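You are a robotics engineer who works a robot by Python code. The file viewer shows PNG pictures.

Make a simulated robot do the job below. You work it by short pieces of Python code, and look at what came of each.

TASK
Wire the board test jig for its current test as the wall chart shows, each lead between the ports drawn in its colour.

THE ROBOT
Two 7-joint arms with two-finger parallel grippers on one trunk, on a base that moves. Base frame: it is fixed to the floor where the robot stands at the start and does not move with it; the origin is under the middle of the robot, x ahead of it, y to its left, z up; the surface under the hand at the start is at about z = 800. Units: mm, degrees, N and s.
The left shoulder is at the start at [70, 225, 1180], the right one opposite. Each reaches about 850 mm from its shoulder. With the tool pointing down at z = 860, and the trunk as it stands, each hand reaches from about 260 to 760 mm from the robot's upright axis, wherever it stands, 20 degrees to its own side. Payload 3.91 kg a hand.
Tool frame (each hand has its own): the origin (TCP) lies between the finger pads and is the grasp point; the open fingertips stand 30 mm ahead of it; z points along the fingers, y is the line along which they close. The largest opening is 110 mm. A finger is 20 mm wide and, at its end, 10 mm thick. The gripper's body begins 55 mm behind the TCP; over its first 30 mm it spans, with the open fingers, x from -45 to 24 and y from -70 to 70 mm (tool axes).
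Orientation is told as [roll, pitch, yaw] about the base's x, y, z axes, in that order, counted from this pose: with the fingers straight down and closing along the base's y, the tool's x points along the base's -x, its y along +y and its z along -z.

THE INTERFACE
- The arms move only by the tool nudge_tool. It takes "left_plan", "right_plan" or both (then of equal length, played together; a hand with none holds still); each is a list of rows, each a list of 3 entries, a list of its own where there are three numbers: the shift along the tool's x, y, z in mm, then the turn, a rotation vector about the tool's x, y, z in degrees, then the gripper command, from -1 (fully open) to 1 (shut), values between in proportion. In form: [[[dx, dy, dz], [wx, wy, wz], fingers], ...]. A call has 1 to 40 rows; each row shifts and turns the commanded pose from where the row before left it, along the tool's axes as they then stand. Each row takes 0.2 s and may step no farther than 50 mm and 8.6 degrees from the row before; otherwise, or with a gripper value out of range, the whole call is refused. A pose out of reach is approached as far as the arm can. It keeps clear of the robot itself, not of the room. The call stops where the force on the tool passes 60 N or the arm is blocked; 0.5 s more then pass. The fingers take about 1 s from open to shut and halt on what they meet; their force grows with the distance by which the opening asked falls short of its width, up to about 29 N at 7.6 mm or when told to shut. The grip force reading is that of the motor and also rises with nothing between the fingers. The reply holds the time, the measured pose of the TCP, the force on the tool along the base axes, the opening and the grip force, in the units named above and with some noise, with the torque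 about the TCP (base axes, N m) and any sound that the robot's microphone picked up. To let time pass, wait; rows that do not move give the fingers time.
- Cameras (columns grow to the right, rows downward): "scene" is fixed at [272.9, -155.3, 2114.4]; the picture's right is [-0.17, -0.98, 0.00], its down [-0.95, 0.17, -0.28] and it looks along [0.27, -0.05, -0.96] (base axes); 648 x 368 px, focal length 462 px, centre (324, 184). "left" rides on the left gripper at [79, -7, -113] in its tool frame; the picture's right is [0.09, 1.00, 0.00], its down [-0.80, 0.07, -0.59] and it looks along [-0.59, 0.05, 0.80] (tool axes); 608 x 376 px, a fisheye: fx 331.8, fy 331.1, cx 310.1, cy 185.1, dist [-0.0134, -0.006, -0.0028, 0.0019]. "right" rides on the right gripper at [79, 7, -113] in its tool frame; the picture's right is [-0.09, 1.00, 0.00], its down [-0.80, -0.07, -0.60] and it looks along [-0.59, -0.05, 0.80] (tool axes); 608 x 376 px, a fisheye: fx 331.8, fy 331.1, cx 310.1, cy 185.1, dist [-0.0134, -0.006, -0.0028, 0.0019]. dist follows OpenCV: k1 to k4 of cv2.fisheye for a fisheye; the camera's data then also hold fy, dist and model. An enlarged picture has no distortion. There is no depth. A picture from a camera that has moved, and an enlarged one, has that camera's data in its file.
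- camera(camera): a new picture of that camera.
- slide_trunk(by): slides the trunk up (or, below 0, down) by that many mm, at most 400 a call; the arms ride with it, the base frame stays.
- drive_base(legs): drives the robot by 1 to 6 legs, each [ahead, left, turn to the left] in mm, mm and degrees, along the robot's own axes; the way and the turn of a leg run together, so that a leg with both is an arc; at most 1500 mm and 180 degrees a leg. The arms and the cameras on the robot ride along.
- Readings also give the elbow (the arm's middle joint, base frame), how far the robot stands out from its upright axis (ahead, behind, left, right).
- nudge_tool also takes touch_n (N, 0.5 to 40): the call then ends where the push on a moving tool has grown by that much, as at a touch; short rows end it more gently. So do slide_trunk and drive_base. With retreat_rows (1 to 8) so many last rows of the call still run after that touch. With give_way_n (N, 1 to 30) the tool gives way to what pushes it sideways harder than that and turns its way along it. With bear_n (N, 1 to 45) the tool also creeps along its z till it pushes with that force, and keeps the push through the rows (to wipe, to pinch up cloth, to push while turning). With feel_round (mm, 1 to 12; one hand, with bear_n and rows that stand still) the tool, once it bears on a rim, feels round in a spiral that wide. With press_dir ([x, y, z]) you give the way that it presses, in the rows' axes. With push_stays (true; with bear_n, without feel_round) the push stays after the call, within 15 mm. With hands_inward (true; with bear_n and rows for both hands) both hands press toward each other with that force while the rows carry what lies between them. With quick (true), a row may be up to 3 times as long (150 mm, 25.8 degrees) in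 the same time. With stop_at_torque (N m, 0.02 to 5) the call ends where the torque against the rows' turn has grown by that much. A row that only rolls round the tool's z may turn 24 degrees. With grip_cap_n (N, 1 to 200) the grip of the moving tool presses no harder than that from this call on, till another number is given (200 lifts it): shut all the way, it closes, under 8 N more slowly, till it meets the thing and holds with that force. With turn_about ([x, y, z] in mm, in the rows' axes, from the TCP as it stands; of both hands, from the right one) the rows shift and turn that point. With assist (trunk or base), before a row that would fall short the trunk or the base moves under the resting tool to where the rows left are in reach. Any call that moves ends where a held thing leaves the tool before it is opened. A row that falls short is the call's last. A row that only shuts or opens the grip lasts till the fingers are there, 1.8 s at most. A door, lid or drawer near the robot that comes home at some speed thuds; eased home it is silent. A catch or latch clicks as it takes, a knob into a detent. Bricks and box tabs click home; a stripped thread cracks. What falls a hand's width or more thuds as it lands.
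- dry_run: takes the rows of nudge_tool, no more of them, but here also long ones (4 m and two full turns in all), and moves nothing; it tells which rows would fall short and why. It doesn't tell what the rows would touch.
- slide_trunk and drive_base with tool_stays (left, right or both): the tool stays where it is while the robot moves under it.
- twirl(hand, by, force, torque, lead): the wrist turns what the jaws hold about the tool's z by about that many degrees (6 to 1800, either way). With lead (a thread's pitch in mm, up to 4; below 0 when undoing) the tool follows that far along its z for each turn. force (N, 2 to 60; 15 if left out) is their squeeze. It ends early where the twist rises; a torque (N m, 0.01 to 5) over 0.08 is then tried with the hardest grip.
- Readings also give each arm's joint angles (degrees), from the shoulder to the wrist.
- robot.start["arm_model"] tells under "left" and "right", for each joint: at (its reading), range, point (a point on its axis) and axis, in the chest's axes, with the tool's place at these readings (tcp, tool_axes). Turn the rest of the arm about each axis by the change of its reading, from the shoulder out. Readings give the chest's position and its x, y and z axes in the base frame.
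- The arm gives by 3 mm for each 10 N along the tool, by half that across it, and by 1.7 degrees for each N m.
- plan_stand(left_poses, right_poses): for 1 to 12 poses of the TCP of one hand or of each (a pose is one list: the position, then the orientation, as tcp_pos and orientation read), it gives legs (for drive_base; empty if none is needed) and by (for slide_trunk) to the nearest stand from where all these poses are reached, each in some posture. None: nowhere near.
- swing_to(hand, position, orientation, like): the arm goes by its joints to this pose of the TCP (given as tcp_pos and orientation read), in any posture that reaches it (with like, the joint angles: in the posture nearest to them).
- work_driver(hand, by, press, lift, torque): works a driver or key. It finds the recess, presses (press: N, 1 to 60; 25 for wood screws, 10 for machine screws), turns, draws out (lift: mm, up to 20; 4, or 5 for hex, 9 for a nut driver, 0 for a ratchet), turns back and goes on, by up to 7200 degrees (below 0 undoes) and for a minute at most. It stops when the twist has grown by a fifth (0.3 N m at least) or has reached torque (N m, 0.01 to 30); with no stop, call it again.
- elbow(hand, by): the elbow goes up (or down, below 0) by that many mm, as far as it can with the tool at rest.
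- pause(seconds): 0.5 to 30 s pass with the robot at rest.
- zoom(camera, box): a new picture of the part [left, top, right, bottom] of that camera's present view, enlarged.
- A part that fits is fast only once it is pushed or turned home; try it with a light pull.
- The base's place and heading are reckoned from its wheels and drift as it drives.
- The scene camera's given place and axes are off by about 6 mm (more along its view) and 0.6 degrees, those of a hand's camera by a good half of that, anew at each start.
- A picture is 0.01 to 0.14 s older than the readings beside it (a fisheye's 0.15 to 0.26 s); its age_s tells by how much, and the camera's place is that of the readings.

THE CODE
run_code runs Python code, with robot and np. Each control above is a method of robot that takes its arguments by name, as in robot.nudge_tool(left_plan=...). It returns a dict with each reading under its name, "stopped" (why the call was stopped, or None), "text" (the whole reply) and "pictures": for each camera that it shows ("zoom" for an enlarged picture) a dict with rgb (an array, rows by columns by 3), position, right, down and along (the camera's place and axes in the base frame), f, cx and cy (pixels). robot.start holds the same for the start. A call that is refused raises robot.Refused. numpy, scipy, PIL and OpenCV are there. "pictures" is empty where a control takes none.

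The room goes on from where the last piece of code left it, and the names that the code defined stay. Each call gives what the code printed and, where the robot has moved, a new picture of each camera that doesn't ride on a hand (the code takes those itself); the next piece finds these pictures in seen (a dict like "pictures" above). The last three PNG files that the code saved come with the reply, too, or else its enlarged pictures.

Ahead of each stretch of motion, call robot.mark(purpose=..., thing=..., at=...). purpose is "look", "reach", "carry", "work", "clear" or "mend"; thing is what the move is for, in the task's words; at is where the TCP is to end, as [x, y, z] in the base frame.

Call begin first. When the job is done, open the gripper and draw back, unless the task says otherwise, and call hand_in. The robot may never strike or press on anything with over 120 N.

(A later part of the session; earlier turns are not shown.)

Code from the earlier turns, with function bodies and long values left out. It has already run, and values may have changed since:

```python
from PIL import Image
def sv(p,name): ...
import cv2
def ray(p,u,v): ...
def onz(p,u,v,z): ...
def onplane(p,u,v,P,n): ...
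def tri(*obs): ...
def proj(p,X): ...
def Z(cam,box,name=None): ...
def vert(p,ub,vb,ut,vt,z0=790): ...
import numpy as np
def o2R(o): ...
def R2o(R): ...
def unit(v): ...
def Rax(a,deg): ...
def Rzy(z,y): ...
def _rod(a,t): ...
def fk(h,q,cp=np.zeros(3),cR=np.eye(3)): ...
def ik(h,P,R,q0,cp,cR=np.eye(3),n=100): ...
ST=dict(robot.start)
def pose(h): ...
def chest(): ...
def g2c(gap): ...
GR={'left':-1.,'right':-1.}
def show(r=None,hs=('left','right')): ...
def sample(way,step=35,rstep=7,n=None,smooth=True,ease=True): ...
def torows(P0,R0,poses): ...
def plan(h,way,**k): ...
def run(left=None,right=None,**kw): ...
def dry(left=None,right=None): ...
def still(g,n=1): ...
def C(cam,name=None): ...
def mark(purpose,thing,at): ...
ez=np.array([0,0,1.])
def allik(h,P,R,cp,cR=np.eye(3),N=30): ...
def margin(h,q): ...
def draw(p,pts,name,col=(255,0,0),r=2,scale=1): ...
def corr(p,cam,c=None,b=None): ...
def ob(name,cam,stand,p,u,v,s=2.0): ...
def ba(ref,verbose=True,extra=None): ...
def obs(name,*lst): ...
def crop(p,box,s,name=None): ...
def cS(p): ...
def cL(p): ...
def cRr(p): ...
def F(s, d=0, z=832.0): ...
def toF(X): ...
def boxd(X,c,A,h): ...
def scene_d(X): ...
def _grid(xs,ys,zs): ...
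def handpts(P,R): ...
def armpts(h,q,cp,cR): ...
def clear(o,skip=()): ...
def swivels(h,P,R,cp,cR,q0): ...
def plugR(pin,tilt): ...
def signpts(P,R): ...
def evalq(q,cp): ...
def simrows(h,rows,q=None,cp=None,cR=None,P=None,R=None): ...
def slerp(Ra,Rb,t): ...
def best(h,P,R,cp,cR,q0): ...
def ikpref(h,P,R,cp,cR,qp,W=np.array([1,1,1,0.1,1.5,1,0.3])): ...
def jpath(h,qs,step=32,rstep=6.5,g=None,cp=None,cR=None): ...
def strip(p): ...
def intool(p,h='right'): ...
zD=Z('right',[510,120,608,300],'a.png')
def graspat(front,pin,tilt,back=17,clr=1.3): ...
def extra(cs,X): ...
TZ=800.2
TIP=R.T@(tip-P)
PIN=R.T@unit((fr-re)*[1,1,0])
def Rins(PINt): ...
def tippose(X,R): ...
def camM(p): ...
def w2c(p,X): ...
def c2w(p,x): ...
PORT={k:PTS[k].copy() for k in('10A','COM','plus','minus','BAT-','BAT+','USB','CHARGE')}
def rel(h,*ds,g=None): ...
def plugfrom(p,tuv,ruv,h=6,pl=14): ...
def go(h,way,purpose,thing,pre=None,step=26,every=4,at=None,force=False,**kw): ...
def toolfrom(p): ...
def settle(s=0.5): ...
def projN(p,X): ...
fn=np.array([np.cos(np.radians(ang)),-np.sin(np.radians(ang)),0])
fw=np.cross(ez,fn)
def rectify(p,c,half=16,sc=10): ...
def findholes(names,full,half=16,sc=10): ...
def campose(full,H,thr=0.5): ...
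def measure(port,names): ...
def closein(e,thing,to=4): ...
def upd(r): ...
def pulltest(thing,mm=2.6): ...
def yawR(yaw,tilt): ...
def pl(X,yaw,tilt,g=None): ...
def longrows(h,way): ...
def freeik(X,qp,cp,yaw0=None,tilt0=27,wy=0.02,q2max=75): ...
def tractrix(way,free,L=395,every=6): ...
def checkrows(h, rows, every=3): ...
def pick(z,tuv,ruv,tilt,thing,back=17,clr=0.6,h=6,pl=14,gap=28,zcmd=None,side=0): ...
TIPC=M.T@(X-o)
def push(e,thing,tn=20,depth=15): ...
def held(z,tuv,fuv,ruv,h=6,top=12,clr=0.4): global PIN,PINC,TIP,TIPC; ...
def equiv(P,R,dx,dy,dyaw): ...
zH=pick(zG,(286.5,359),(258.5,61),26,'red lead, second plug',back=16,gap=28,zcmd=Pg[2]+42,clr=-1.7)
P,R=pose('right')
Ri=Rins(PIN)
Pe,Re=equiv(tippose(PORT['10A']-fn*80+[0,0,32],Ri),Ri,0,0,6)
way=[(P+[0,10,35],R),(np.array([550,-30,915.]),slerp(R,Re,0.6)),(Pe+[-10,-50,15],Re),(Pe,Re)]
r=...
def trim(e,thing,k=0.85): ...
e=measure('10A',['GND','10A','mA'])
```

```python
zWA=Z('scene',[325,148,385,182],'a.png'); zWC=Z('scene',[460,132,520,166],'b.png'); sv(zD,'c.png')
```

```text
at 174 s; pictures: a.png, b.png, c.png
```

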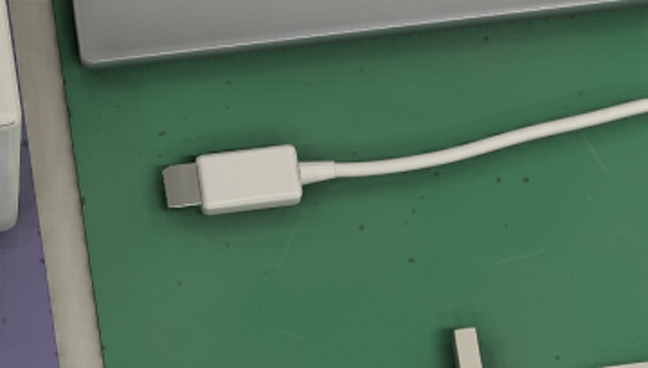

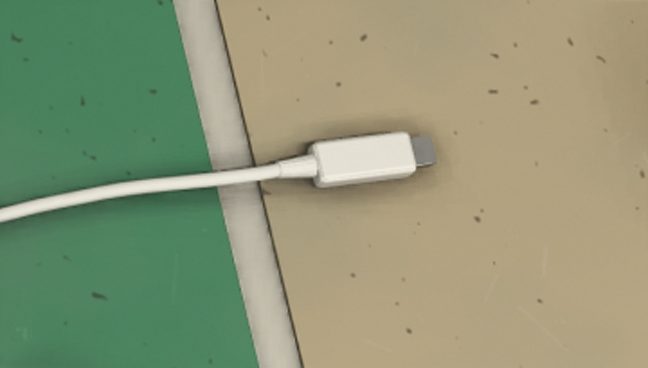

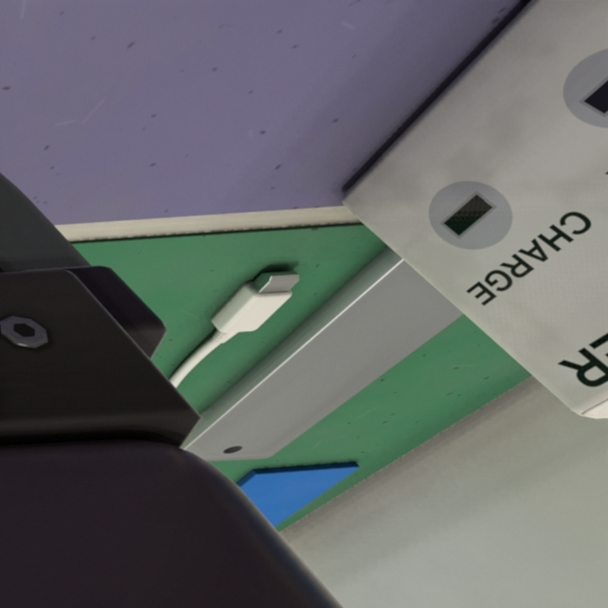

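```python
fr,pin=plugfrom(cS(zWA),(166,188.5),(334,170),h=4.5,pl=10)
Pg,Rg=graspat(fr,pin,20,back=16); print(Pg)
P,R=pose('right'); GR['right']=g2c(26)
bx,by,bh=ST['robot x, y, heading']; mv=(150-bx,-130-by,-bh)
Pe,Re=equiv(np.array([632,-345,935.]),Rg,*mv); print(Pe)
wayA=[(P-R[:,2]*48,R),(np.array([590,100,935.]),slerp(R,Re,0.3)),(np.array([600,-60,940.]),slerp(R,Re,0.8),g2c(32)),(Pe,Re)]
rest=[equiv(Pg+[0,0,40],Rg,*mv),equiv(Pg,Rg,*mv),equiv(Pg+[-30,0,40],Rg,*mv),equiv(PORT['CHARGE']-fn*60+[0,0,26],yawR(-3.4,20),*mv)]
t=dry(right=longrows('right',wayA+rest)); print(t); checkrows('right',plan('right',wayA))
if t.startswith('every'):
    mark('clear','red lead',wayA[0][0])
    r=run(right=still(g2c(26)))
    r=go('right',wayA,'reach','white lead, large plug',step=30,at=Pg)
    if r and not r['stopped']:
        d=Rax(ez,-(bh+mv[2]/2))@np.array([mv[0],mv[1],0])
        r=upd(robot.drive_base(legs=[[float(d[0]),float(d[1]),float(mv[2])]])); show(r)
        r=go('right',[(Pg+[-12,-3,62],Rg),(Pg+[0,0,42],Rg)],'reach','white lead, large plug',step=22,at=Pg)
        settle(); zG=Z('right',[250,30,380,160],'a.png')
```

```text
tip [ 682.7 -296.   804.7] len 46.4 yaw 85.8
[ 680.1 -332.2  833.1]
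[ 663.8 -130.   935. ]
every row is in reach
hand clearance (21, 'body', 'dc')
hand clearance (21, 'body', 'dc')
18 every row is in reach
t 182.0 stopped None base [163.3, 37.8, 5.6] chest [167.4, 36.8, 1298.4]
right [666.5, -131.2, 932.7] [-0.2, -20.5, 91.2] F [-0.6, -0.1, 0.3] T [-0.06, 0.01, 0.03] gap 31.6 gf 0.1 
   q [11.8, -8.4, 9.8, 100.8, 25.9, -114.2, -117.6] el [327.8, -132.8, 1010.8]
t 184.1 stopped None base [151.1, -129.8, 0.4] chest [153.3, -134.3, 1299.0]
left [584.4, -133.5, 1668.2] [-18.5, 27.9, 78.8] F [-0.2, -0.5, -1.4] T [0.11, 0.25, 0.0] gap 2.8 gf 28.6 
   q [166.6, 0.0, -137.0, 38.7, -23.4, 102.2, -78.8] el [303.0, 79.7, 1588.2]
right [635.1, -346.0, 933.4] [-0.2, -20.3, 86.1] F [-0.4, -0.1, -0.8] T [0.03, -0.02, -0.03] gap 31.6 gf 0.1 
   q [11.7, -8.3, 9.6, 100.8, 25.8, -114.2, -117.4] el [297.6, -315.9, 1010.4]
hand clearance (65, 'body', 'usb')
5 right hand would fall short: row 4 (row 4: the arm would meet the robot's body; short by 8.0 mm and 0.0 degrees; another posture of the arm reaches the last pose; with assist the robot looks for a place from which the rows are in reach)
at 185 s; pictures: scene, a.png
```

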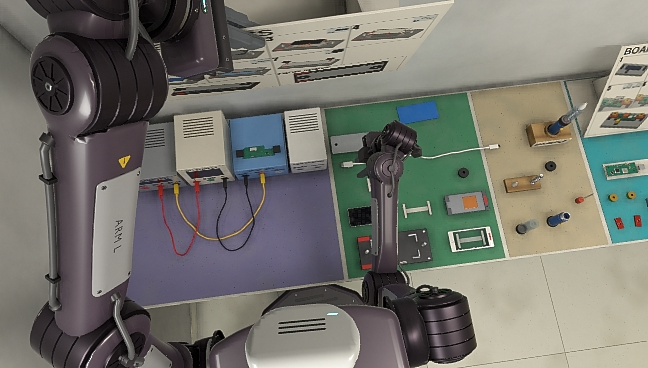

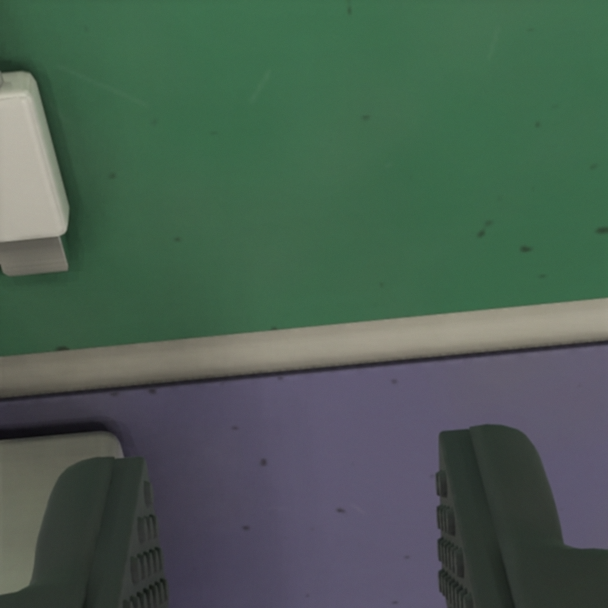

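```python
Ri=yawR(-3.4,20); tail=[(Pg,Rg),(Pg+[-30,-5,35],Rg),(np.array([590,-290,875.]),slerp(Rg,Ri,0.6)),(PORT['CHARGE']-fn*65+[0,0,26],Ri),(PORT['CHARGE']-fn*20+[0,0,26],Ri)]
cands={'a':[(Pg+[0,-10,85],Rg),(Pg+[0,0,42],Rg)],'b':[(Pg+[0,0,42],Rg)],'c':[(Pg+[-5,-35,75],Rg),(Pg+[0,-20,42],Rg)],'d':[(Pg+[0,-5,42],plugR(pin,13))]}
for k,w in cands.items():
    for st in (22,12):
        print(k,st,dry(right=plan('right',w,step=st))[:110],'|',dry(right=plan('right',w+tail,step=st+8))[:160])
```

```text
a 22 every row is in reach | right hand would fall short: row 4, 14, 15, 16, 17, 18, 19, 20, 21, 22 (row 4: the arm would meet the robot's body; short by 6.0 mm and 0.0 degrees; another pos
a 12 every row is in reach | right hand would fall short: row 5, 18, 19, 20, 21, 22, 23, 24, 25, 26 (row 5: the arm would meet the robot's body; short by 10.0 mm and 0.0 degrees; another po
b 22 every row is in reach | right hand would fall short: row 3, 14, 15, 16, 17, 18, 19, 20, 21, 22 (row 3: the arm would meet the robot's body; short by 8.0 mm and 0.0 degrees; another pos
b 12 every row is in reach | right hand would fall short: row 4, 16, 17, 18, 19, 20, 21, 22, 23, 24, 25 (row 4: the arm would meet the robot's body; short by 7.0 mm and 0.0 degrees; another
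c 22 every row is in reach | right hand would fall short: row 4, 14, 15, 16, 17, 18, 19, 20, 21, 22 (row 4: the arm would meet the robot's body; short by 8.0 mm and 0.0 degrees; another pos
c 12 every row is in reach | right hand would fall short: row 7 (row 7: the arm would meet the robot's body; short by 17.0 mm and 0.0 degrees; another posture of the arm reaches the last po
d 22 every row is in reach | right hand would fall short: row 4, 14, 15, 16, 17, 18, 19, 20, 21, 22 (row 4: the arm would meet the robot's body; short by 9.0 mm and 1.0 degrees; another pos
d 12 every row is in reach | right hand would fall short: row 6 (row 6: the arm would meet the robot's body; short by 12.0 mm and 2.0 degrees; another posture of the arm reaches the last po
at 185 s; pictures: scene
```

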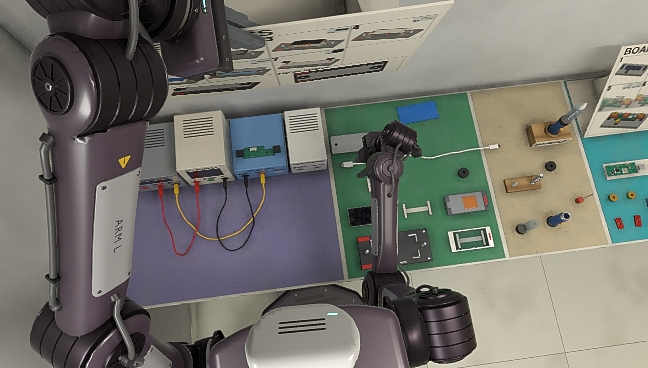

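```python
cp,cR=chest(); qr=np.array(ST['right_joint angles']); P,R=pose('right')
Pt=Pg+[0,-5,62]
qs=swivels('right',Pt,Rg,cp,cR,qr); qs+=swivels('right',Pt,Rg,cp,cR,np.array([73,47,-108,59,-53,19,20.]))
qs.sort(key=lambda q:q[5])
for q in qs[::2]:
    path=[fk('right',qr+(q-qr)*t,cp,cR) for t in np.linspace(0,1,21)]
    tips=np.array([p+r_[:,2]*30 for p,r_,_,_ in path]); cl=min(clear({**handpts(p,r_),'tip':(np.array([p+r_[:,2]*25]),28)})[0] for p,r_,_,_ in path)
    print(q.round(),'m',round(margin('right',q)),'el',path[-1][2][3].round(),'tip z',tips[:,2].min().round(),'x',tips[:,0].min().round(),tips[:,0].max().round(),'y',tips[:,1].min().round(),tips[:,1].max().round(),cl)
```

```text
[  24.   -0.   -4.   76.   71. -113. -151.] m 2 el [ 364. -353. 1034.] tip z 867.0 x 635.0 681.0 y -333.0 -319.0 (38, 'tip', 'usb')
[  23.   -2.   -0.   79.   62. -110. -145.] m 5 el [ 357. -342. 1031.] tip z 867.0 x 635.0 681.0 y -333.0 -322.0 (40, 'tip', 'usb')
[  21.   -4.    3.   81.   54. -108. -139.] m 7 el [ 350. -332. 1028.] tip z 867.0 x 635.0 681.0 y -333.0 -325.0 (42, 'tip', 'usb')
[  20.   -6.    6.   83.   44. -107. -132.] m 8 el [ 345. -323. 1027.] tip z 867.0 x 635.0 681.0 y -333.0 -326.0 (43, 'tip', 'table')
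[  20.   -8.    9.   84.   35. -106. -126.] m 9 el [ 340. -315. 1026.] tip z 867.0 x 635.0 681.0 y -333.0 -327.0 (43, 'tip', 'table')
[  19.  -10.   12.   86.   26. -105. -119.] m 10 el [ 337. -307. 1026.] tip z 867.0 x 635.0 681.0 y -333.0 -327.0 (43, 'tip', 'table')
[  19.  -12.   16.   86.   17. -105. -113.] m 10 el [ 335. -299. 1027.] tip z 867.0 x 635.0 681.0 y -334.0 -327.0 (43, 'tip', 'table')
[  19.  -13.   19.   87.    7. -105. -106.] m 10 el [ 335. -292. 1028.] tip z 867.0 x 635.0 681.0 y -336.0 -327.0 (43, 'tip', 'table')
[ 47.  40. -48.  73. -81. -15.  22.] m 3 el [ 408. -534. 1146.] tip z 867.0 x 635.0 849.0 y -355.0 -248.0 (-20, 'tip', 'usb')
[ 56.  44. -65.  76. -74.  -5.  27.] m 10 el [ 418. -549. 1179.] tip z 867.0 x 635.0 863.0 y -346.0 -205.0 (-22, 'tip', 'usb')
[ 66.  46. -82.  78. -66.   3.  33.] m 18 el [ 428. -557. 1213.] tip z 867.0 x 635.0 868.0 y -338.0 -154.0 (-34, 'tip', 'usb')
[  77.   46. -100.   80.  -57.   10.   39.] m 27 el [ 438. -557. 1247.] tip z 867.0 x 635.0 867.0 y -334.0 -101.0 (-34, 'tip', 'usb')
[  87.   45. -116.   82.  -48.   16.   45.] m 31 el [ 449. -551. 1281.] tip z 867.0 x 635.0 860.0 y -333.0 -44.0 (-34, 'tip', 'usb')
[  97.   41. -132.   84.  -36.   21.   53.] m 15 el [ 461. -537. 1314.] tip z 867.0 x 635.0 850.0 y -333.0 14.0 (-37, 'tip', 'usb')
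at 185 s; pictures: none, as the robot has not moved
```

```python
def chain(segs):
    P0,R0=pose('right'); rows=[]; cur=(P0,R0,GR['right'])
    for way,st in segs:
        w=[cur]+[(np.array(x[0],float),x[1],cur[2]) for x in way]; ps=sample(w,step=st); rows+=torows(cur[0],cur[1],ps); cur=ps[-1]
    return rows
fin=[(PORT['CHARGE']-fn*60+[0,0,26],Ri),(PORT['CHARGE']-fn*20+[0,0,26],Ri)]
pre=[([(Pg+[0,0,42],Rg)],12),([(Pg,Rg)],13)]
tails={'1':[(Pg+[-10,-10,35],slerp(Rg,Ri,0.2)),(np.array([640,-335,880.]),Ri),(np.array([612,-290,872.]),Ri)],
       '2':[(Pg+[-15,0,35],slerp(Rg,Ri,0.25)),(np.array([625,-315,875.]),slerp(Rg,Ri,0.85)),(np.array([608,-270,868.]),Ri)],
       '3':[(Pg+[-10,-20,35],slerp(Rg,Ri,0.2)),(np.array([630,-370,880.]),Ri),(np.array([610,-290,872.]),Ri)]}
for k,tl in tails.items():
    rows=chain(pre+[(tl+fin,24)]); print(k,len(rows),dry(right=rows)[:200])
```

```text
1 34 right hand would fall short: row 10, 20, 21, 22, 23, 24, 25, 26, 28, 30, 31, 32, 33, 34 (row 10: the arm would meet the robot's body; short by 7.0 mm and 0.0 degrees; another posture of the arm reache
2 32 right hand would fall short: row 10, 20, 21, 22, 23, 24, 25, 26, 27, 28, 29, 30, 31, 32 (row 10: the arm would meet the robot's body; short by 7.0 mm and 0.0 degrees; another posture of the arm reache
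3 36 right hand would fall short: row 10, 21, 22, 23, 24, 25, 26, 27, 28, 31, 32, 33, 34, 35, 36 (row 10: the arm would meet the robot's body; short by 7.0 mm and 0.0 degrees; another posture of the arm re
at 185 s; pictures: scene
```

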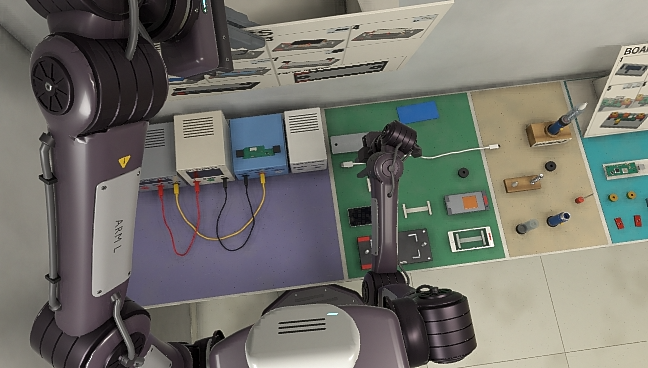

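```python
for tlt in (14,10,6):
    Pg,Rg=graspat(fr,pin,tlt,back=16); Ri=yawR(-3.4,tlt)
    fin=[(PORT['CHARGE']-fn*60+[0,0,26],Ri),(PORT['CHARGE']-fn*18+[0,0,26],Ri)]
    pre=[([(Pg+[0,0,42],Rg)],12),([(Pg,Rg)],13)]
    tails={'1':[(Pg+[-10,-10,35],slerp(Rg,Ri,0.2)),(np.array([640,-335,880.]),Ri),(np.array([615,-290,872.]),Ri)],
           '2':[(Pg+[-15,0,35],slerp(Rg,Ri,0.25)),(np.array([625,-315,875.]),slerp(Rg,Ri,0.85)),(np.array([612,-270,868.]),Ri)]}
    for k,tl in tails.items():
        rows=chain(pre+[(tl+fin,24)]); print(tlt,k,len(rows),dry(right=rows)[:200])
    checkrows('right',rows)
q=qr.copy()
for P_,R_ in [(Pg+[0,0,42],Rg),(Pg,Rg)]+tl+fin:
    q,ok=ikpref('right',P_,R_,cp,cR,q); print(ok,q.round(),fk('right',q,cp,cR)[2][3].round())
```

```text
14 1 34 right hand would fall short: row 12 (row 12: the arm would meet the robot's body; short by 5.0 mm and 0.0 degrees; another posture of the arm reaches the last pose; with assist the robot looks for a p
14 2 32 right hand would fall short: row 12 (row 12: the arm would meet the robot's body; short by 5.0 mm and 0.0 degrees; another posture of the arm reaches the last pose; with assist the robot looks for a p
hand clearance (23, 'body', 'usb')
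10 1 34 right hand would fall short: row 27, 28, 29, 30 (row 27: the arm would meet the robot's body; short by 8.0 mm and 2.0 degrees; another posture of the arm reaches the last pose; with assist the robot l
10 2 32 right hand would fall short: row 27, 28 (row 27: the arm would meet the robot's body; short by 13.0 mm and 3.0 degrees; another posture of the arm reaches the last pose; with assist the robot looks fo
hand clearance (21, 'body', 'usb')
6 1 34 right hand would fall short: row 26, 27, 28, 29, 30, 31 (row 26: the arm would meet the robot's body; short by 4.0 mm and 6.0 degrees; another posture of the arm reaches the last pose; with assist the
6 2 32 right hand would fall short: row 26, 27, 28, 29 (row 26: the arm would meet the robot's body; short by 14.0 mm and 6.0 degrees; another posture of the arm reaches the last pose; with assist the robot 
hand clearance (19, 'body', 'usb')
True [  16.   -3.   -3.   84.   23. -101. -104.] [ 326. -339. 1018.]
True [  16.   -5.   -1.   78.   24.  -94. -107.] [ 324. -329. 1018.]
True [ 12.  -3.  -4.  89.  24. -98. -83.] [ 304. -339. 1011.]
True [  3.   2. -11. 101.  21. -98. -19.] [ 257. -363. 1001.]
True [  2.   4. -19. 101.  18. -97.   5.] [ 253. -368. 1001.]
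True [  6.   2. -25.  96.  16. -96.  13.] [ 272. -357. 1003.]
True [ 13.  -1. -22.  87.  16. -94.  10.] [ 306. -341. 1011.]
at 185 s; pictures: scene
```

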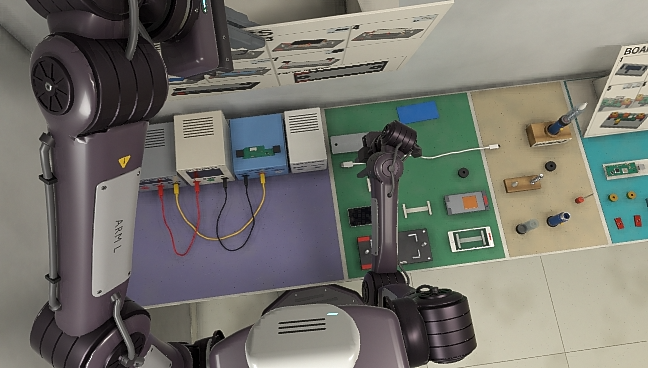

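```python
Pg,Rg=graspat(fr,pin,14,back=16)
r=go('right',[(Pg+[0,0,42],Rg)],'reach','white lead, large plug',step=12,at=Pg)
if r: settle(); zG=Z('right',[250,30,380,160],'a.png')
```

```text
hand clearance (56, 'body', 'usb')
8 every row is in reach
t 186.7 stopped None base [151.1, -129.8, 0.4] chest [154.7, -132.6, 1299.0]
right [681.5, -329.4, 876.8] [0.3, -14.1, 85.7] F [-0.5, 0.3, -0.3] T [0.01, 0.0, 0.02] gap 31.6 gf 0.0 
   q [17.1, -7.8, 6.1, 84.6, 24.7, -101.9, -113.3] el [324.6, -317.5, 1020.3]
at 187 s; pictures: scene, a.png
```

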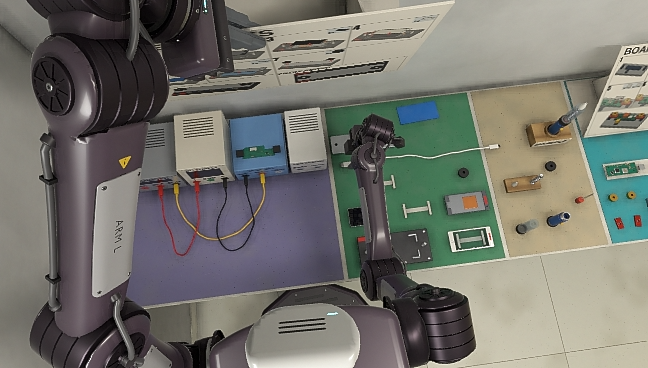

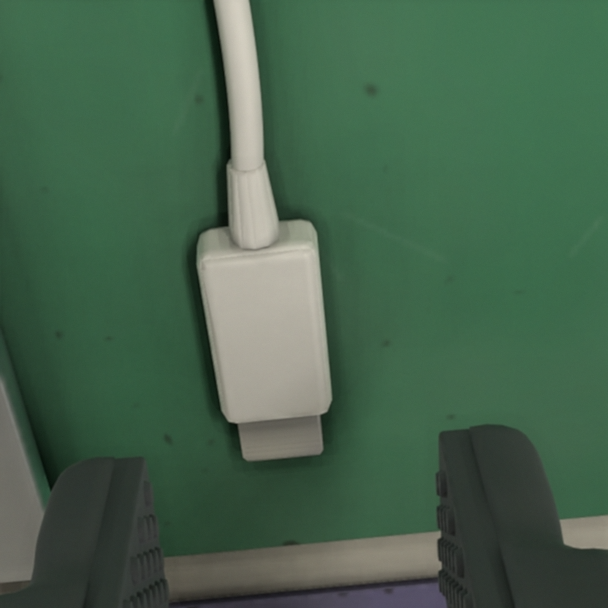

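```python
p=cRr(zG)
print('rear face',vert(p,257,222,259,257,TZ))
for h in (8,9,10): print(h,np.linalg.norm(onz(p,278,419,TZ+h)-onz(p,259,256,TZ+h)),np.linalg.norm(onz(p,208,340,TZ+h-1)-onz(p,326,333,TZ+h-1)),np.linalg.norm(onz(p,242,452,TZ+h/2+2)-onz(p,324,447,TZ+h/2+2)))
print(tri((cS(zWA),165,187),(p,283,458),(cRr(zD),273,277)))
frA=onz(p,278,419,TZ+9); reA=onz(p,259,256,TZ+9); pin=unit((frA-reA)*[1,1,0]); print(frA,np.degrees(np.arctan2(pin[1],pin[0])))
def pick2(z,fr,pin,tilt,thing,back=16,clr=-1.7,gap=31,zcmd=None,steps=(13,10,16,8)):
    Pg,Rg=graspat(fr,pin,tilt,back,clr)
    Pp,Rp=toolfrom(z); P,R=pose('right'); d=Pg-Pp; zs=[P[2],Pp[2]]+([zcmd] if zcmd else []); d[2]=Pg[2]-np.mean(zs); print('pic-read',Pp-P,'shift',d)
    Pt=P+d
    for st in steps:
        rows=plan('right',[(Pt+[0,0,16],Rg,g2c(gap)),(Pt,Rg,g2c(gap))],step=st)+still(g2c(gap))
        t=dry(right=rows); print(st,t[:150])
        if t.startswith('every'): break
    else: return None
    mark('reach',thing,Pt); r=run(right=rows); show(r,('right',))
    f=r['right_wrist_force'][2]
    if r['stopped']: return None
    r=run(right=(rel('right',[0,0,f*0.28+0.2]) if f>2 else [])+still(1)); settle(); show(None,('right',))
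    return Z('right',[250,90,380,220],'a.png')
zH=pick2(zG,frA,pin,14,'white lead, large plug',back=17,zcmd=Pg[2]+42)
```

```text
rear face (array([ 683.8, -335. ,  800.2]), array([ 683.7, -335. ,  808.5]))
8 26.134300168685712 16.037870910102544 12.117648862636361
9 25.96879917637166 15.936946818168188 12.079759952476497
10 25.80329818405761 15.836022726233837 12.041871042316748
(array([ 684.1, -297.9,  802.8]), [1.8, 2.5, 3.0])
[ 685.4 -309.6  809.2] 85.9533838948078
pic-read [ 0.  -2.1 -0.7] shift [  2.1  -2.4 -45.7]
13 every row is in reach
t 189.4 stopped None base [151.1, -129.8, 0.4] chest [153.9, -132.2, 1298.2]
right [683.2, -330.8, 833.1] [-0.2, -14.0, 85.9] F [1.1, -1.6, 3.5] T [-0.03, 0.04, 0.0] gap 31.7 gf 0.0 
   q [21.2, -9.6, 6.3, 72.9, 51.9, -93.6, -139.8] el [346.6, -309.9, 1028.0]
t 190.9 stopped None base [151.1, -129.8, 0.4] chest [153.0, -131.8, 1298.2]
right [683.1, -330.4, 832.8] [-0.2, -14.1, 85.9] F [-2.6, -0.8, 2.7] T [-0.01, 0.04, 0.04] gap 15.2 gf 29.2 
   q [21.1, -9.5, 6.1, 72.9, 52.0, -93.9, -139.7] el [346.6, -309.9, 1028.0]
at 191 s; pictures: scene, a.png
```

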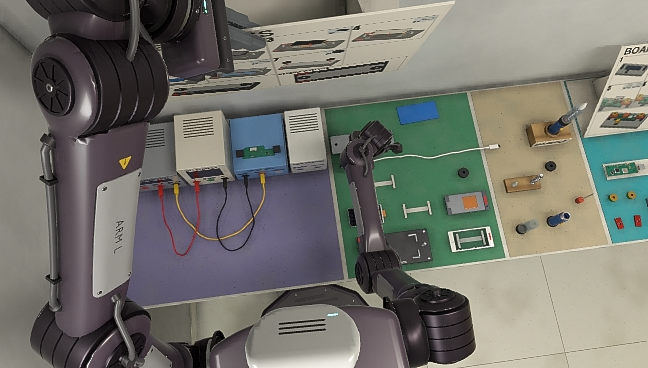

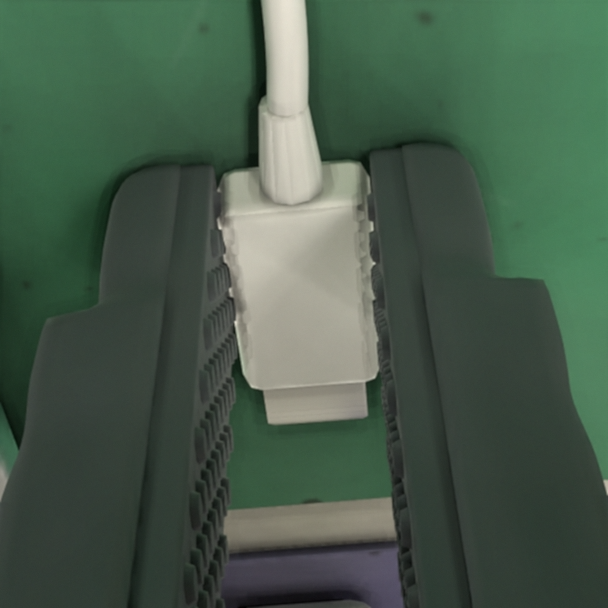

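```python
held(zH,(317.5,421.5),(310,386),(292,213),h=4.4+2.25,top=8.8,clr=0.0)
p=cRr(zH); TIPC=TIPC-camM(p).T@ez*2.25; TIP=TIP-toolfrom(zH)[1].T@ez*2.25
SLOT={'USB':(9.3,3.5),'DATA':(12.9,5.5),'CHARGE':(12.9,5.5)}
def findholes(names,full,half=16,sc=10):
    out={}; tiles=[]
    for n in names:
        if n in SLOT:
            w,h=SLOT[n]; gx=np.arange(-int(w*5+18),int(w*5+18)+1)/sc; gy=np.arange(-int(h*5+18),int(h*5+18)+1)/sc; a,b=np.meshgrid(gx,gy)
            T=cv2.GaussianBlur(-((np.abs(a)<w/2)&(np.abs(b)<h/2)).astype(np.float32),(0,0),1.2)
        else:
            g=np.arange(-35,36)/sc; a,b=np.meshgrid(g,g); rr=np.hypot(a,b); T=(np.exp(-((rr-2.45)/0.35)**2)-0.6*(rr<1.9)).astype(np.float32)
        u,v=proj(cRr(full),PORT[n]); l=np.clip(u-50,0,508); t=np.clip(v-50,0,276)
        z=Z('right',[l,t,l+100,t+100]); p=cRr(z); im=rectify(p,PORT[n],half,sc)
        m=cv2.matchTemplate(im.min(2).astype(np.float32),T,cv2.TM_CCOEFF_NORMED); _,mx,_,loc=cv2.minMaxLoc(m)
        x,y=loc[0]+T.shape[1]//2,loc[1]+T.shape[0]//2; X=PORT[n]-fw*(x/sc-half)-ez*(y/sc-half)
        out[n]=(w2c(p,X),mx)
        if n in SLOT: cv2.rectangle(im,(int(x-w*5),int(y-h*5)),(int(x+w*5),int(y+h*5)),(0,255,255),1)
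        else: cv2.circle(im,(x,y),36,(0,255,255),1)
        cv2.putText(im,'%s %.2f'%(n,mx),(3,14),0,0.5,(255,255,0)); tiles.append(cv2.resize(im,None,fx=.8,fy=.8,interpolation=cv2.INTER_AREA))
    Image.fromarray(np.hstack(tiles)).save('c.png'); return out
P,R=pose('right'); Ri=Rins(PIN); Pp=tippose(PORT['CHARGE']-fn*20,Ri)+[0,0,-1]; print(Pp,R2o(Ri))
ok=False
for way in ([(P+[-15,0,35],slerp(R,Ri,0.25)),(np.array([622,-312,878.]),slerp(R,Ri,0.85)),(Pp-fn*18+[0,-20,6],Ri),(Pp,Ri)],
            [(P+[-10,-8,35],slerp(R,Ri,0.2)),(np.array([632,-330,880.]),Ri),(Pp-fn*18+[0,-30,6],Ri),(Pp,Ri)]):
    for st in (22,16):
        t=dry(right=plan('right',way,step=st,rstep=6.5)); print(t[:170])
        if t.startswith('every'): ok=True; break
    if ok: break
if ok:
    r=go('right',way,'carry','white lead to CHARGE',step=st,rstep=6.5)
    if r: settle(); e=measure('CHARGE',['CHARGE','DATA','USB'])
```

```text
dz -0.1 TIP [-25.6   0.4  32. ] PIN [-0.97, -0.002, 0.242] body 25.9 tip-front 8.8
[ 627.6 -224.8  862.3] [  0.  -14.   -3.4]
every row is in reach
hand clearance (32, 'body', 'usb')
18 every row is in reach
t 195.4 stopped None base [151.1, -129.8, 0.4] chest [153.4, -131.4, 1297.7]
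right [628.5, -226.6, 859.3] [0.0, -14.2, -3.2] F [0.5, -0.5, 0.3] T [0.02, 0.0, -0.01] gap 15.2 gf 29.0 
   q [9.1, 0.5, -34.6, 92.7, 68.0, -86.5, -30.0] el [283.2, -345.4, 1006.0]
cam fix [-0.93, 1.37, 0.36, -0.03, 0.01, -0.09] ['CHARGE', 'DATA', 'USB'] res [0.31, 0.57, 0.27]
tip - hole (s,d,z) [-2.11, 21.99, -3.21] pin [1.0, 0.001, -0.002]
at 196 s; pictures: scene, c.png, a.png
```

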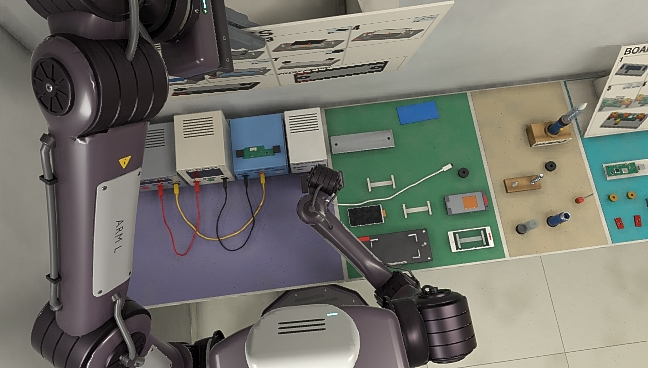

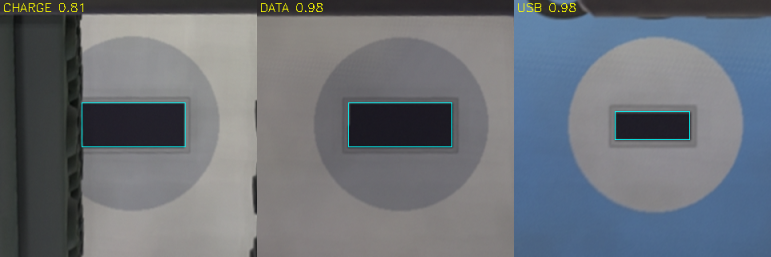

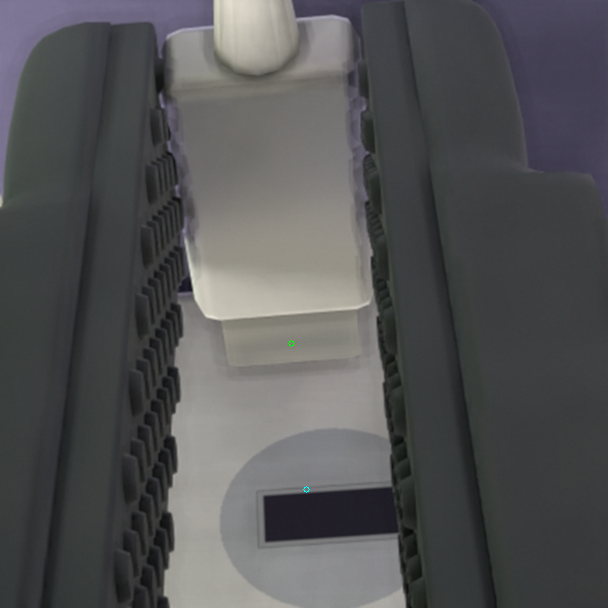

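```python
for n in ('DATA','CHARGE','USB'):
    s_=toF(PORT[n])[0]; PORT[n]=F(s_,-0.4,836.4)
e=measure('CHARGE',['CHARGE','DATA','USB'])
closein(e*[0.85,1,0.9],'white lead to CHARGE',to=4.5)
e=measure('CHARGE',['CHARGE','DATA','USB'])
zW=Z('scene',[325,150,485,240],'b.png')
```

```text
cam fix [-0.96, 1.1, 0.62, -0.05, 0.0, -0.03] ['CHARGE', 'DATA', 'USB'] res [0.24, 0.43, 0.2]
tip - hole (s,d,z) [-2.24, 21.94, -3.17] pin [1.0, 0.002, -0.002]
t 197.3 stopped None base [151.1, -129.8, 0.4] chest [153.6, -131.9, 1298.2]
right [645.8, -226.0, 862.5] [-0.1, -14.2, -3.2] F [0.2, -0.2, -0.1] T [-0.01, -0.02, 0.0] gap 15.2 gf 29.2 
   q [11.3, -1.4, -32.6, 89.7, 66.0, -86.1, -30.1] el [295.8, -337.5, 1007.5]
cam fix [-1.84, 2.47, 1.3, 0.04, 0.0, -0.09] ['CHARGE', 'DATA', 'USB'] res [0.3, 0.49, 0.21]
tip - hole (s,d,z) [-0.37, 5.1, -0.59] pin [1.0, -0.0, -0.002]
at 197 s; pictures: scene, c.png, a.png, b.png
```

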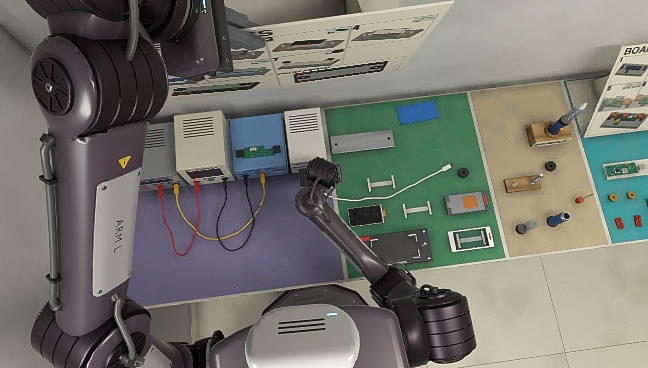

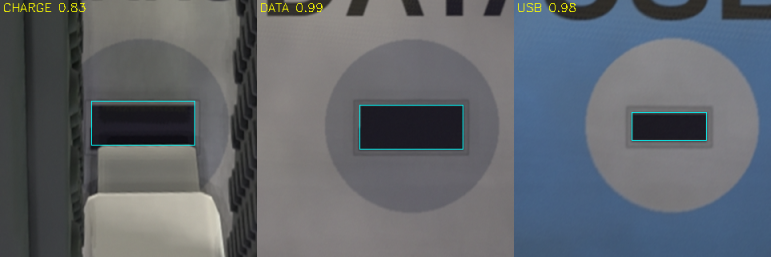

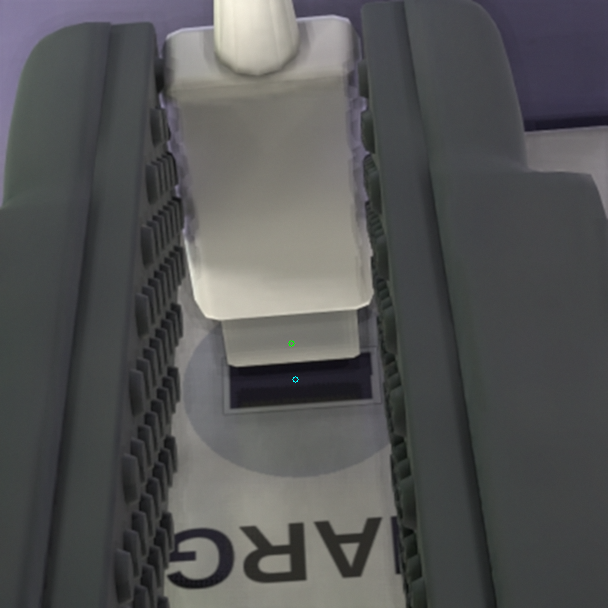

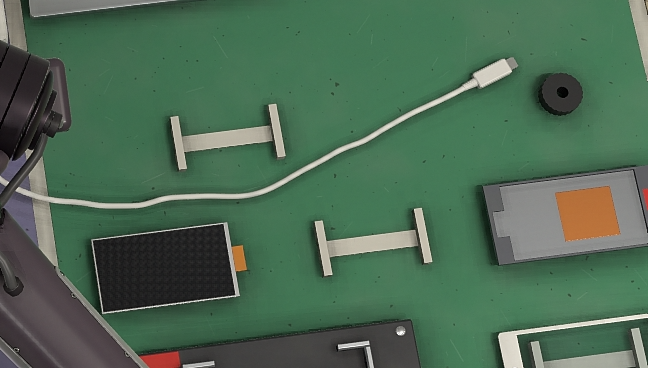

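```python
e=np.array([-0.5,5.1,-0.25])
print(dry(right=rel('right',fn*13,fn*13)))
h=push(e,'white lead into CHARGE',tn=18,depth=10)
```

```text
every row is in reach
t 199.5 stopped stopped in row 9 (right hand): the force on the tool changed by as much as was asked; the commanded pose now lies on the row's line, as far along as the tool got base [151.3, -129.7, 0.4] chest [152.2, -132.8, 1299.1]
right [656.9, -226.4, 864.1] [-0.2, -13.6, -3.5] F [-4.2, -1.3, 3.8] T [-0.01, 0.06, -0.03] gap 15.2 gf 28.5 
   q [13.5, -2.8, -31.1, 86.5, 64.6, -86.3, -29.7] el [304.7, -330.1, 1012.9]
heard snap
went [  0.3 -11.1   1.6]
[-5.0, -0.8, 3.2] None
at 200 s; pictures: scene, a.png
```

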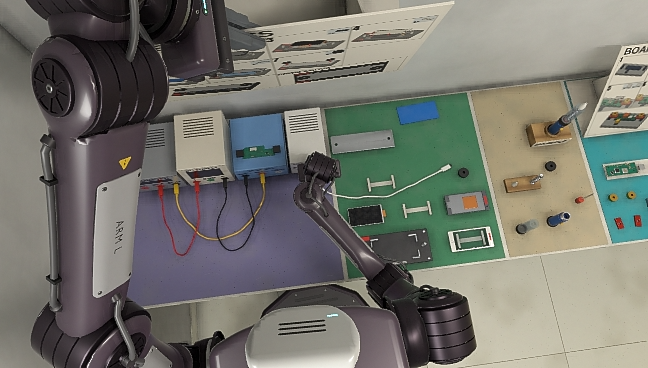

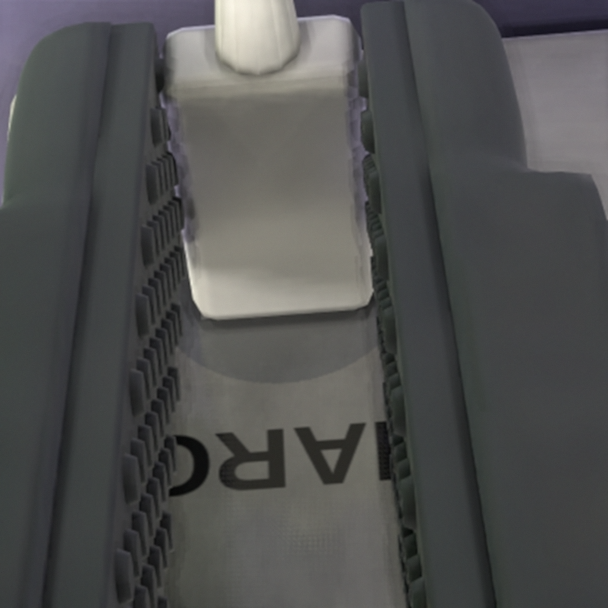

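```python
pulltest('white lead in CHARGE',mm=3.6)
zK=Z('scene',[420,150,480,190],'a.png')
```

```text
pull force 5.2 [5.2, 0.2, 0.7] None
at 201 s; pictures: scene, b.png, a.png
```

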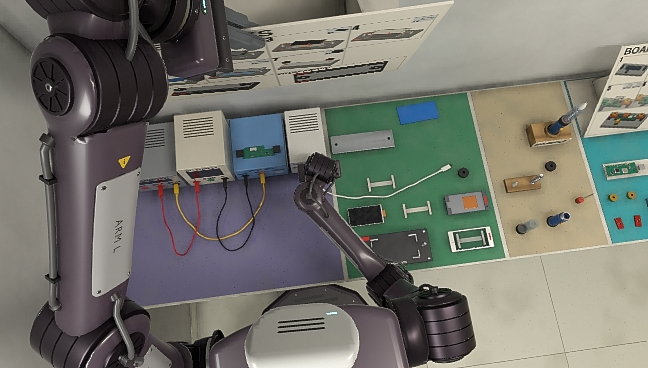

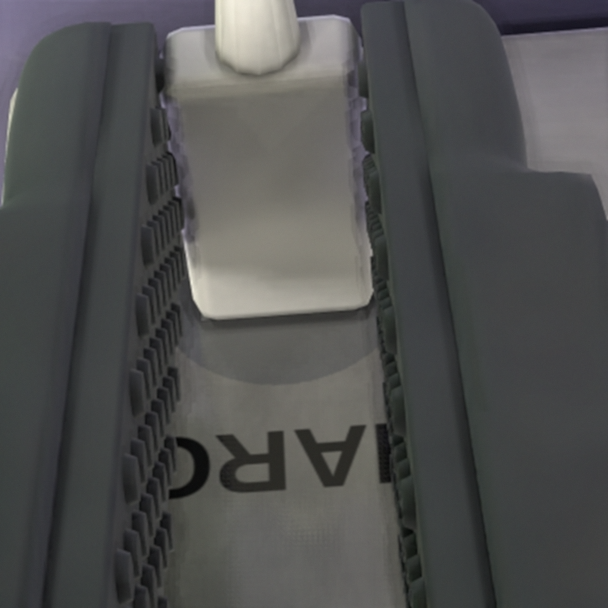

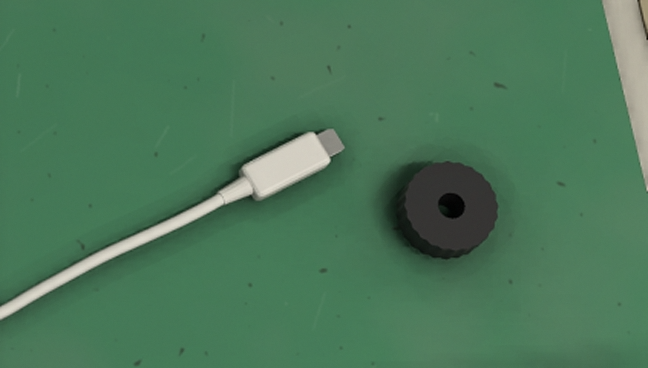

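```python
fr,pin=plugfrom(cS(zK),(338,138),(221,199),h=4,pl=6.5)
Pg,Rg=graspat(fr,pin,20,back=16); print(Pg)
P,R=pose('right'); GR['right']=g2c(31)
wayA=[(P-R[:,2]*42-fn*8,R),(np.array([615,-340,920.]),slerp(R,Rg,0.3)),(Pg+[-5,35,62],slerp(R,Rg,0.92),g2c(30)),(Pg+[0,0,42],Rg)]
Ri=yawR(-3.4,20)
wayB=[(Pg+[-5,12,35],Rg),(np.array([575,-430,950.]),slerp(Rg,Ri,0.4)),(np.array([560,-250,950.]),slerp(Rg,Ri,0.85)),(np.array([575,-135,900.]),Ri),(PORT['USB']-fn*55+[0,0,26],Ri),(PORT['USB']-fn*22+[0,0,26],Ri)]
t=dry(right=chain([(wayA,32),([(Pg,Rg)],20)])); print(t); print(dry(right=longrows('right',wayA+[(Pg,Rg)]+wayB)))
if t.startswith('every'):
    mark('clear','white lead',wayA[0][0])
    r=run(right=still(g2c(31)))
    r=go('right',wayA,'reach','white lead, small plug',step=28,at=Pg)
    if r: settle(); zG=Z('right',[250,30,380,160],'a.png')
```

```text
tip [ 622.6 -620.   804.2] len 44.3 yaw -73.1
[ 613.  -588.6  833.1]
every row is in reach
every row is in reach
hand clearance (35, 'body', 'usb')
17 every row is in reach
t 208.2 stopped None base [151.1, -129.8, 0.4] chest [153.9, -134.3, 1299.1]
right [611.9, -588.9, 875.0] [0.0, -19.7, -73.0] F [-0.6, 0.0, -1.1] T [0.0, 0.03, -0.04] gap 31.0 gf 0.0 
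   q [0.4, 18.2, 9.2, 95.5, 21.5, -90.2, 43.5] el [245.0, -455.6, 1014.3]
at 209 s; pictures: scene, a.png
```

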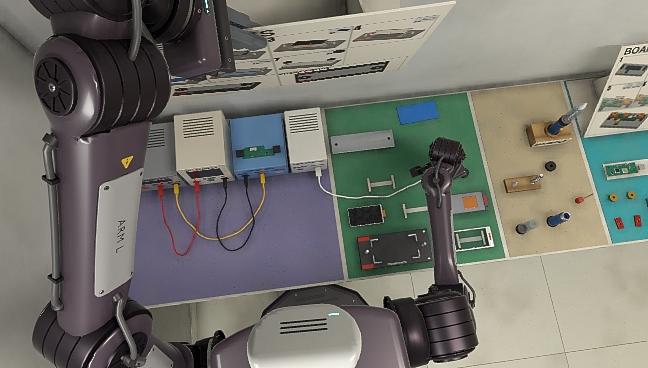

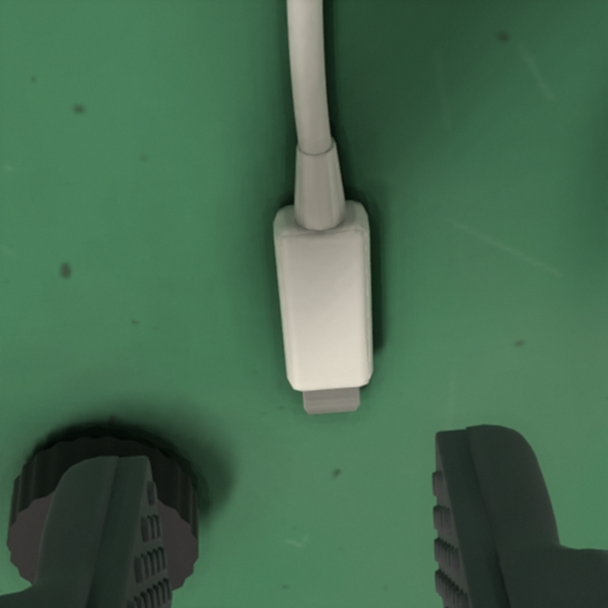

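```python
p=cRr(zG)
print('rear face',vert(p,321,202,322,236,TZ))
frC=onz(p,330,388,TZ+8); reC=onz(p,322,235,TZ+8); pin=unit((frC-reC)*[1,1,0]); print(frC,np.linalg.norm(frC-reC),np.degrees(np.arctan2(pin[1],pin[0])),np.linalg.norm(onz(p,279,310,TZ+7)-onz(p,371,307,TZ+7)))
zH=pick2(zG,frC,pin,20,'white lead, small plug',back=15.5,gap=28,zcmd=Pg[2]+42)
```

```text
rear face (array([ 618.2, -589.9,  800.2]), array([ 618. , -590. ,  807.2]))
[ 624.8 -613.8  808.2] 25.695037965292553 -73.9223957174689 12.39973704335848
pic-read [-0.  -0.6  1.2] shift [  5.7   0.6 -45.4]
13 every row is in reach
t 210.4 stopped None base [151.1, -129.8, 0.4] chest [152.6, -132.3, 1297.6]
right [617.1, -587.4, 831.6] [0.1, -20.3, -74.2] F [-0.3, -2.0, 5.3] T [-0.11, 0.09, 0.01] gap 28.9 gf 1.0 
   q [1.6, 16.4, 7.7, 87.9, 22.0, -82.9, 45.1] el [249.3, -444.1, 1012.8]
t 211.8 stopped None base [151.2, -129.7, 0.4] chest [153.6, -133.1, 1298.9]
right [617.9, -586.5, 832.1] [0.1, -20.2, -74.1] F [0.7, 0.1, 0.9] T [0.02, -0.03, 0.02] gap 11.0 gf 29.3 
   q [1.4, 16.4, 7.8, 88.2, 22.0, -83.0, 45.1] el [251.4, -442.4, 1011.9]
at 212 s; pictures: scene, a.png
```

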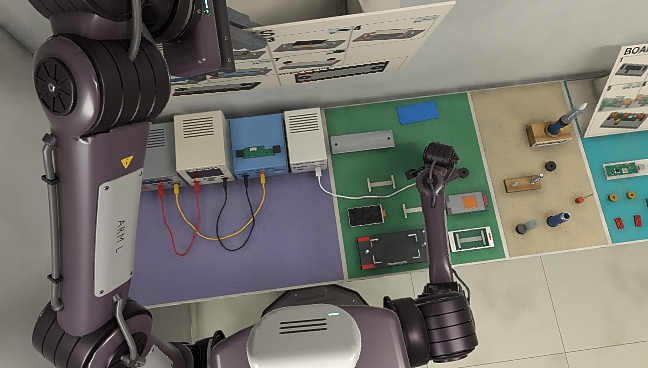

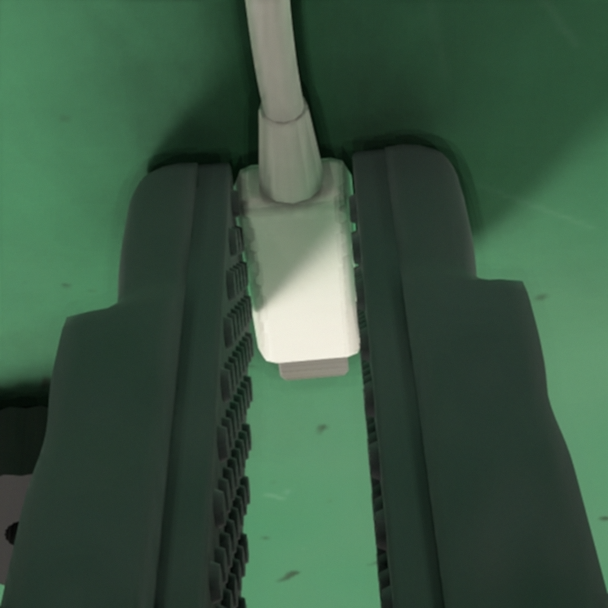

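```python
held(zH,(314.5,378),(310,360),(293,208),h=3.9+1.25,top=7.8,clr=0.1)
p=cRr(zH); TIPC=TIPC-camM(p).T@ez*1.25; TIP=TIP-toolfrom(zH)[1].T@ez*1.25
P,R=pose('right'); Ri=Rins(PIN); Pp=tippose(PORT['USB']-fn*20,Ri); print(Pp,R2o(Ri))
ok=False
for zt,x1 in ((1050,600),(1010,610),(970,600)):
    way=[(P+[-2,10,40],R),(np.array([x1,-470,zt-30.]),yawR(-55,26)),(np.array([x1-10,-330,zt]),yawR(-30,28)),(np.array([585,-190,zt-50.]),yawR(-10,26)),(Pp-fn*38+[0,-5,30],Ri),(Pp-fn*14+[0,0,3],Ri),(Pp,Ri)]
    t=dry(right=plan('right',way,step=26)); print(zt,t[:170])
    if t.startswith('every'): ok=True; break
if ok:
    r=go('right',way,'carry','white lead to the jig USB',step=26)
    if r: settle(); e=measure('USB',['DATA','USB','GND'])
```

```text
dz -1.0 TIP [-22.4   0.4  36.6] PIN [-0.938, -0.0, 0.346] body 25.6 tip-front 7.2
[ 633.1 -113.4  864.2] [ -0.  -20.3  -3.4]
1050 every row is in reach
hand clearance (41, 'body', 'usb')
29 every row is in reach
t 218.7 stopped None base [151.1, -129.8, 0.4] chest [154.1, -131.6, 1298.3]
right [631.0, -114.4, 862.2] [0.0, -19.9, -3.2] F [0.9, -0.6, 0.6] T [0.01, -0.01, 0.0] gap 11.0 gf 29.2 
   q [15.7, 5.6, -46.9, 90.9, 2.3, -84.7, 48.3] el [316.3, -372.2, 1018.4]
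cam fix [-2.79, -0.52, 0.91, 0.03, 0.01, 0.2] ['DATA', 'USB', 'GND'] res [0.18, 0.24, 0.1]
tip - hole (s,d,z) [-2.41, 23.91, -2.4] pin [1.0, 0.004, -0.008]
at 219 s; pictures: scene, c.png, a.png
```

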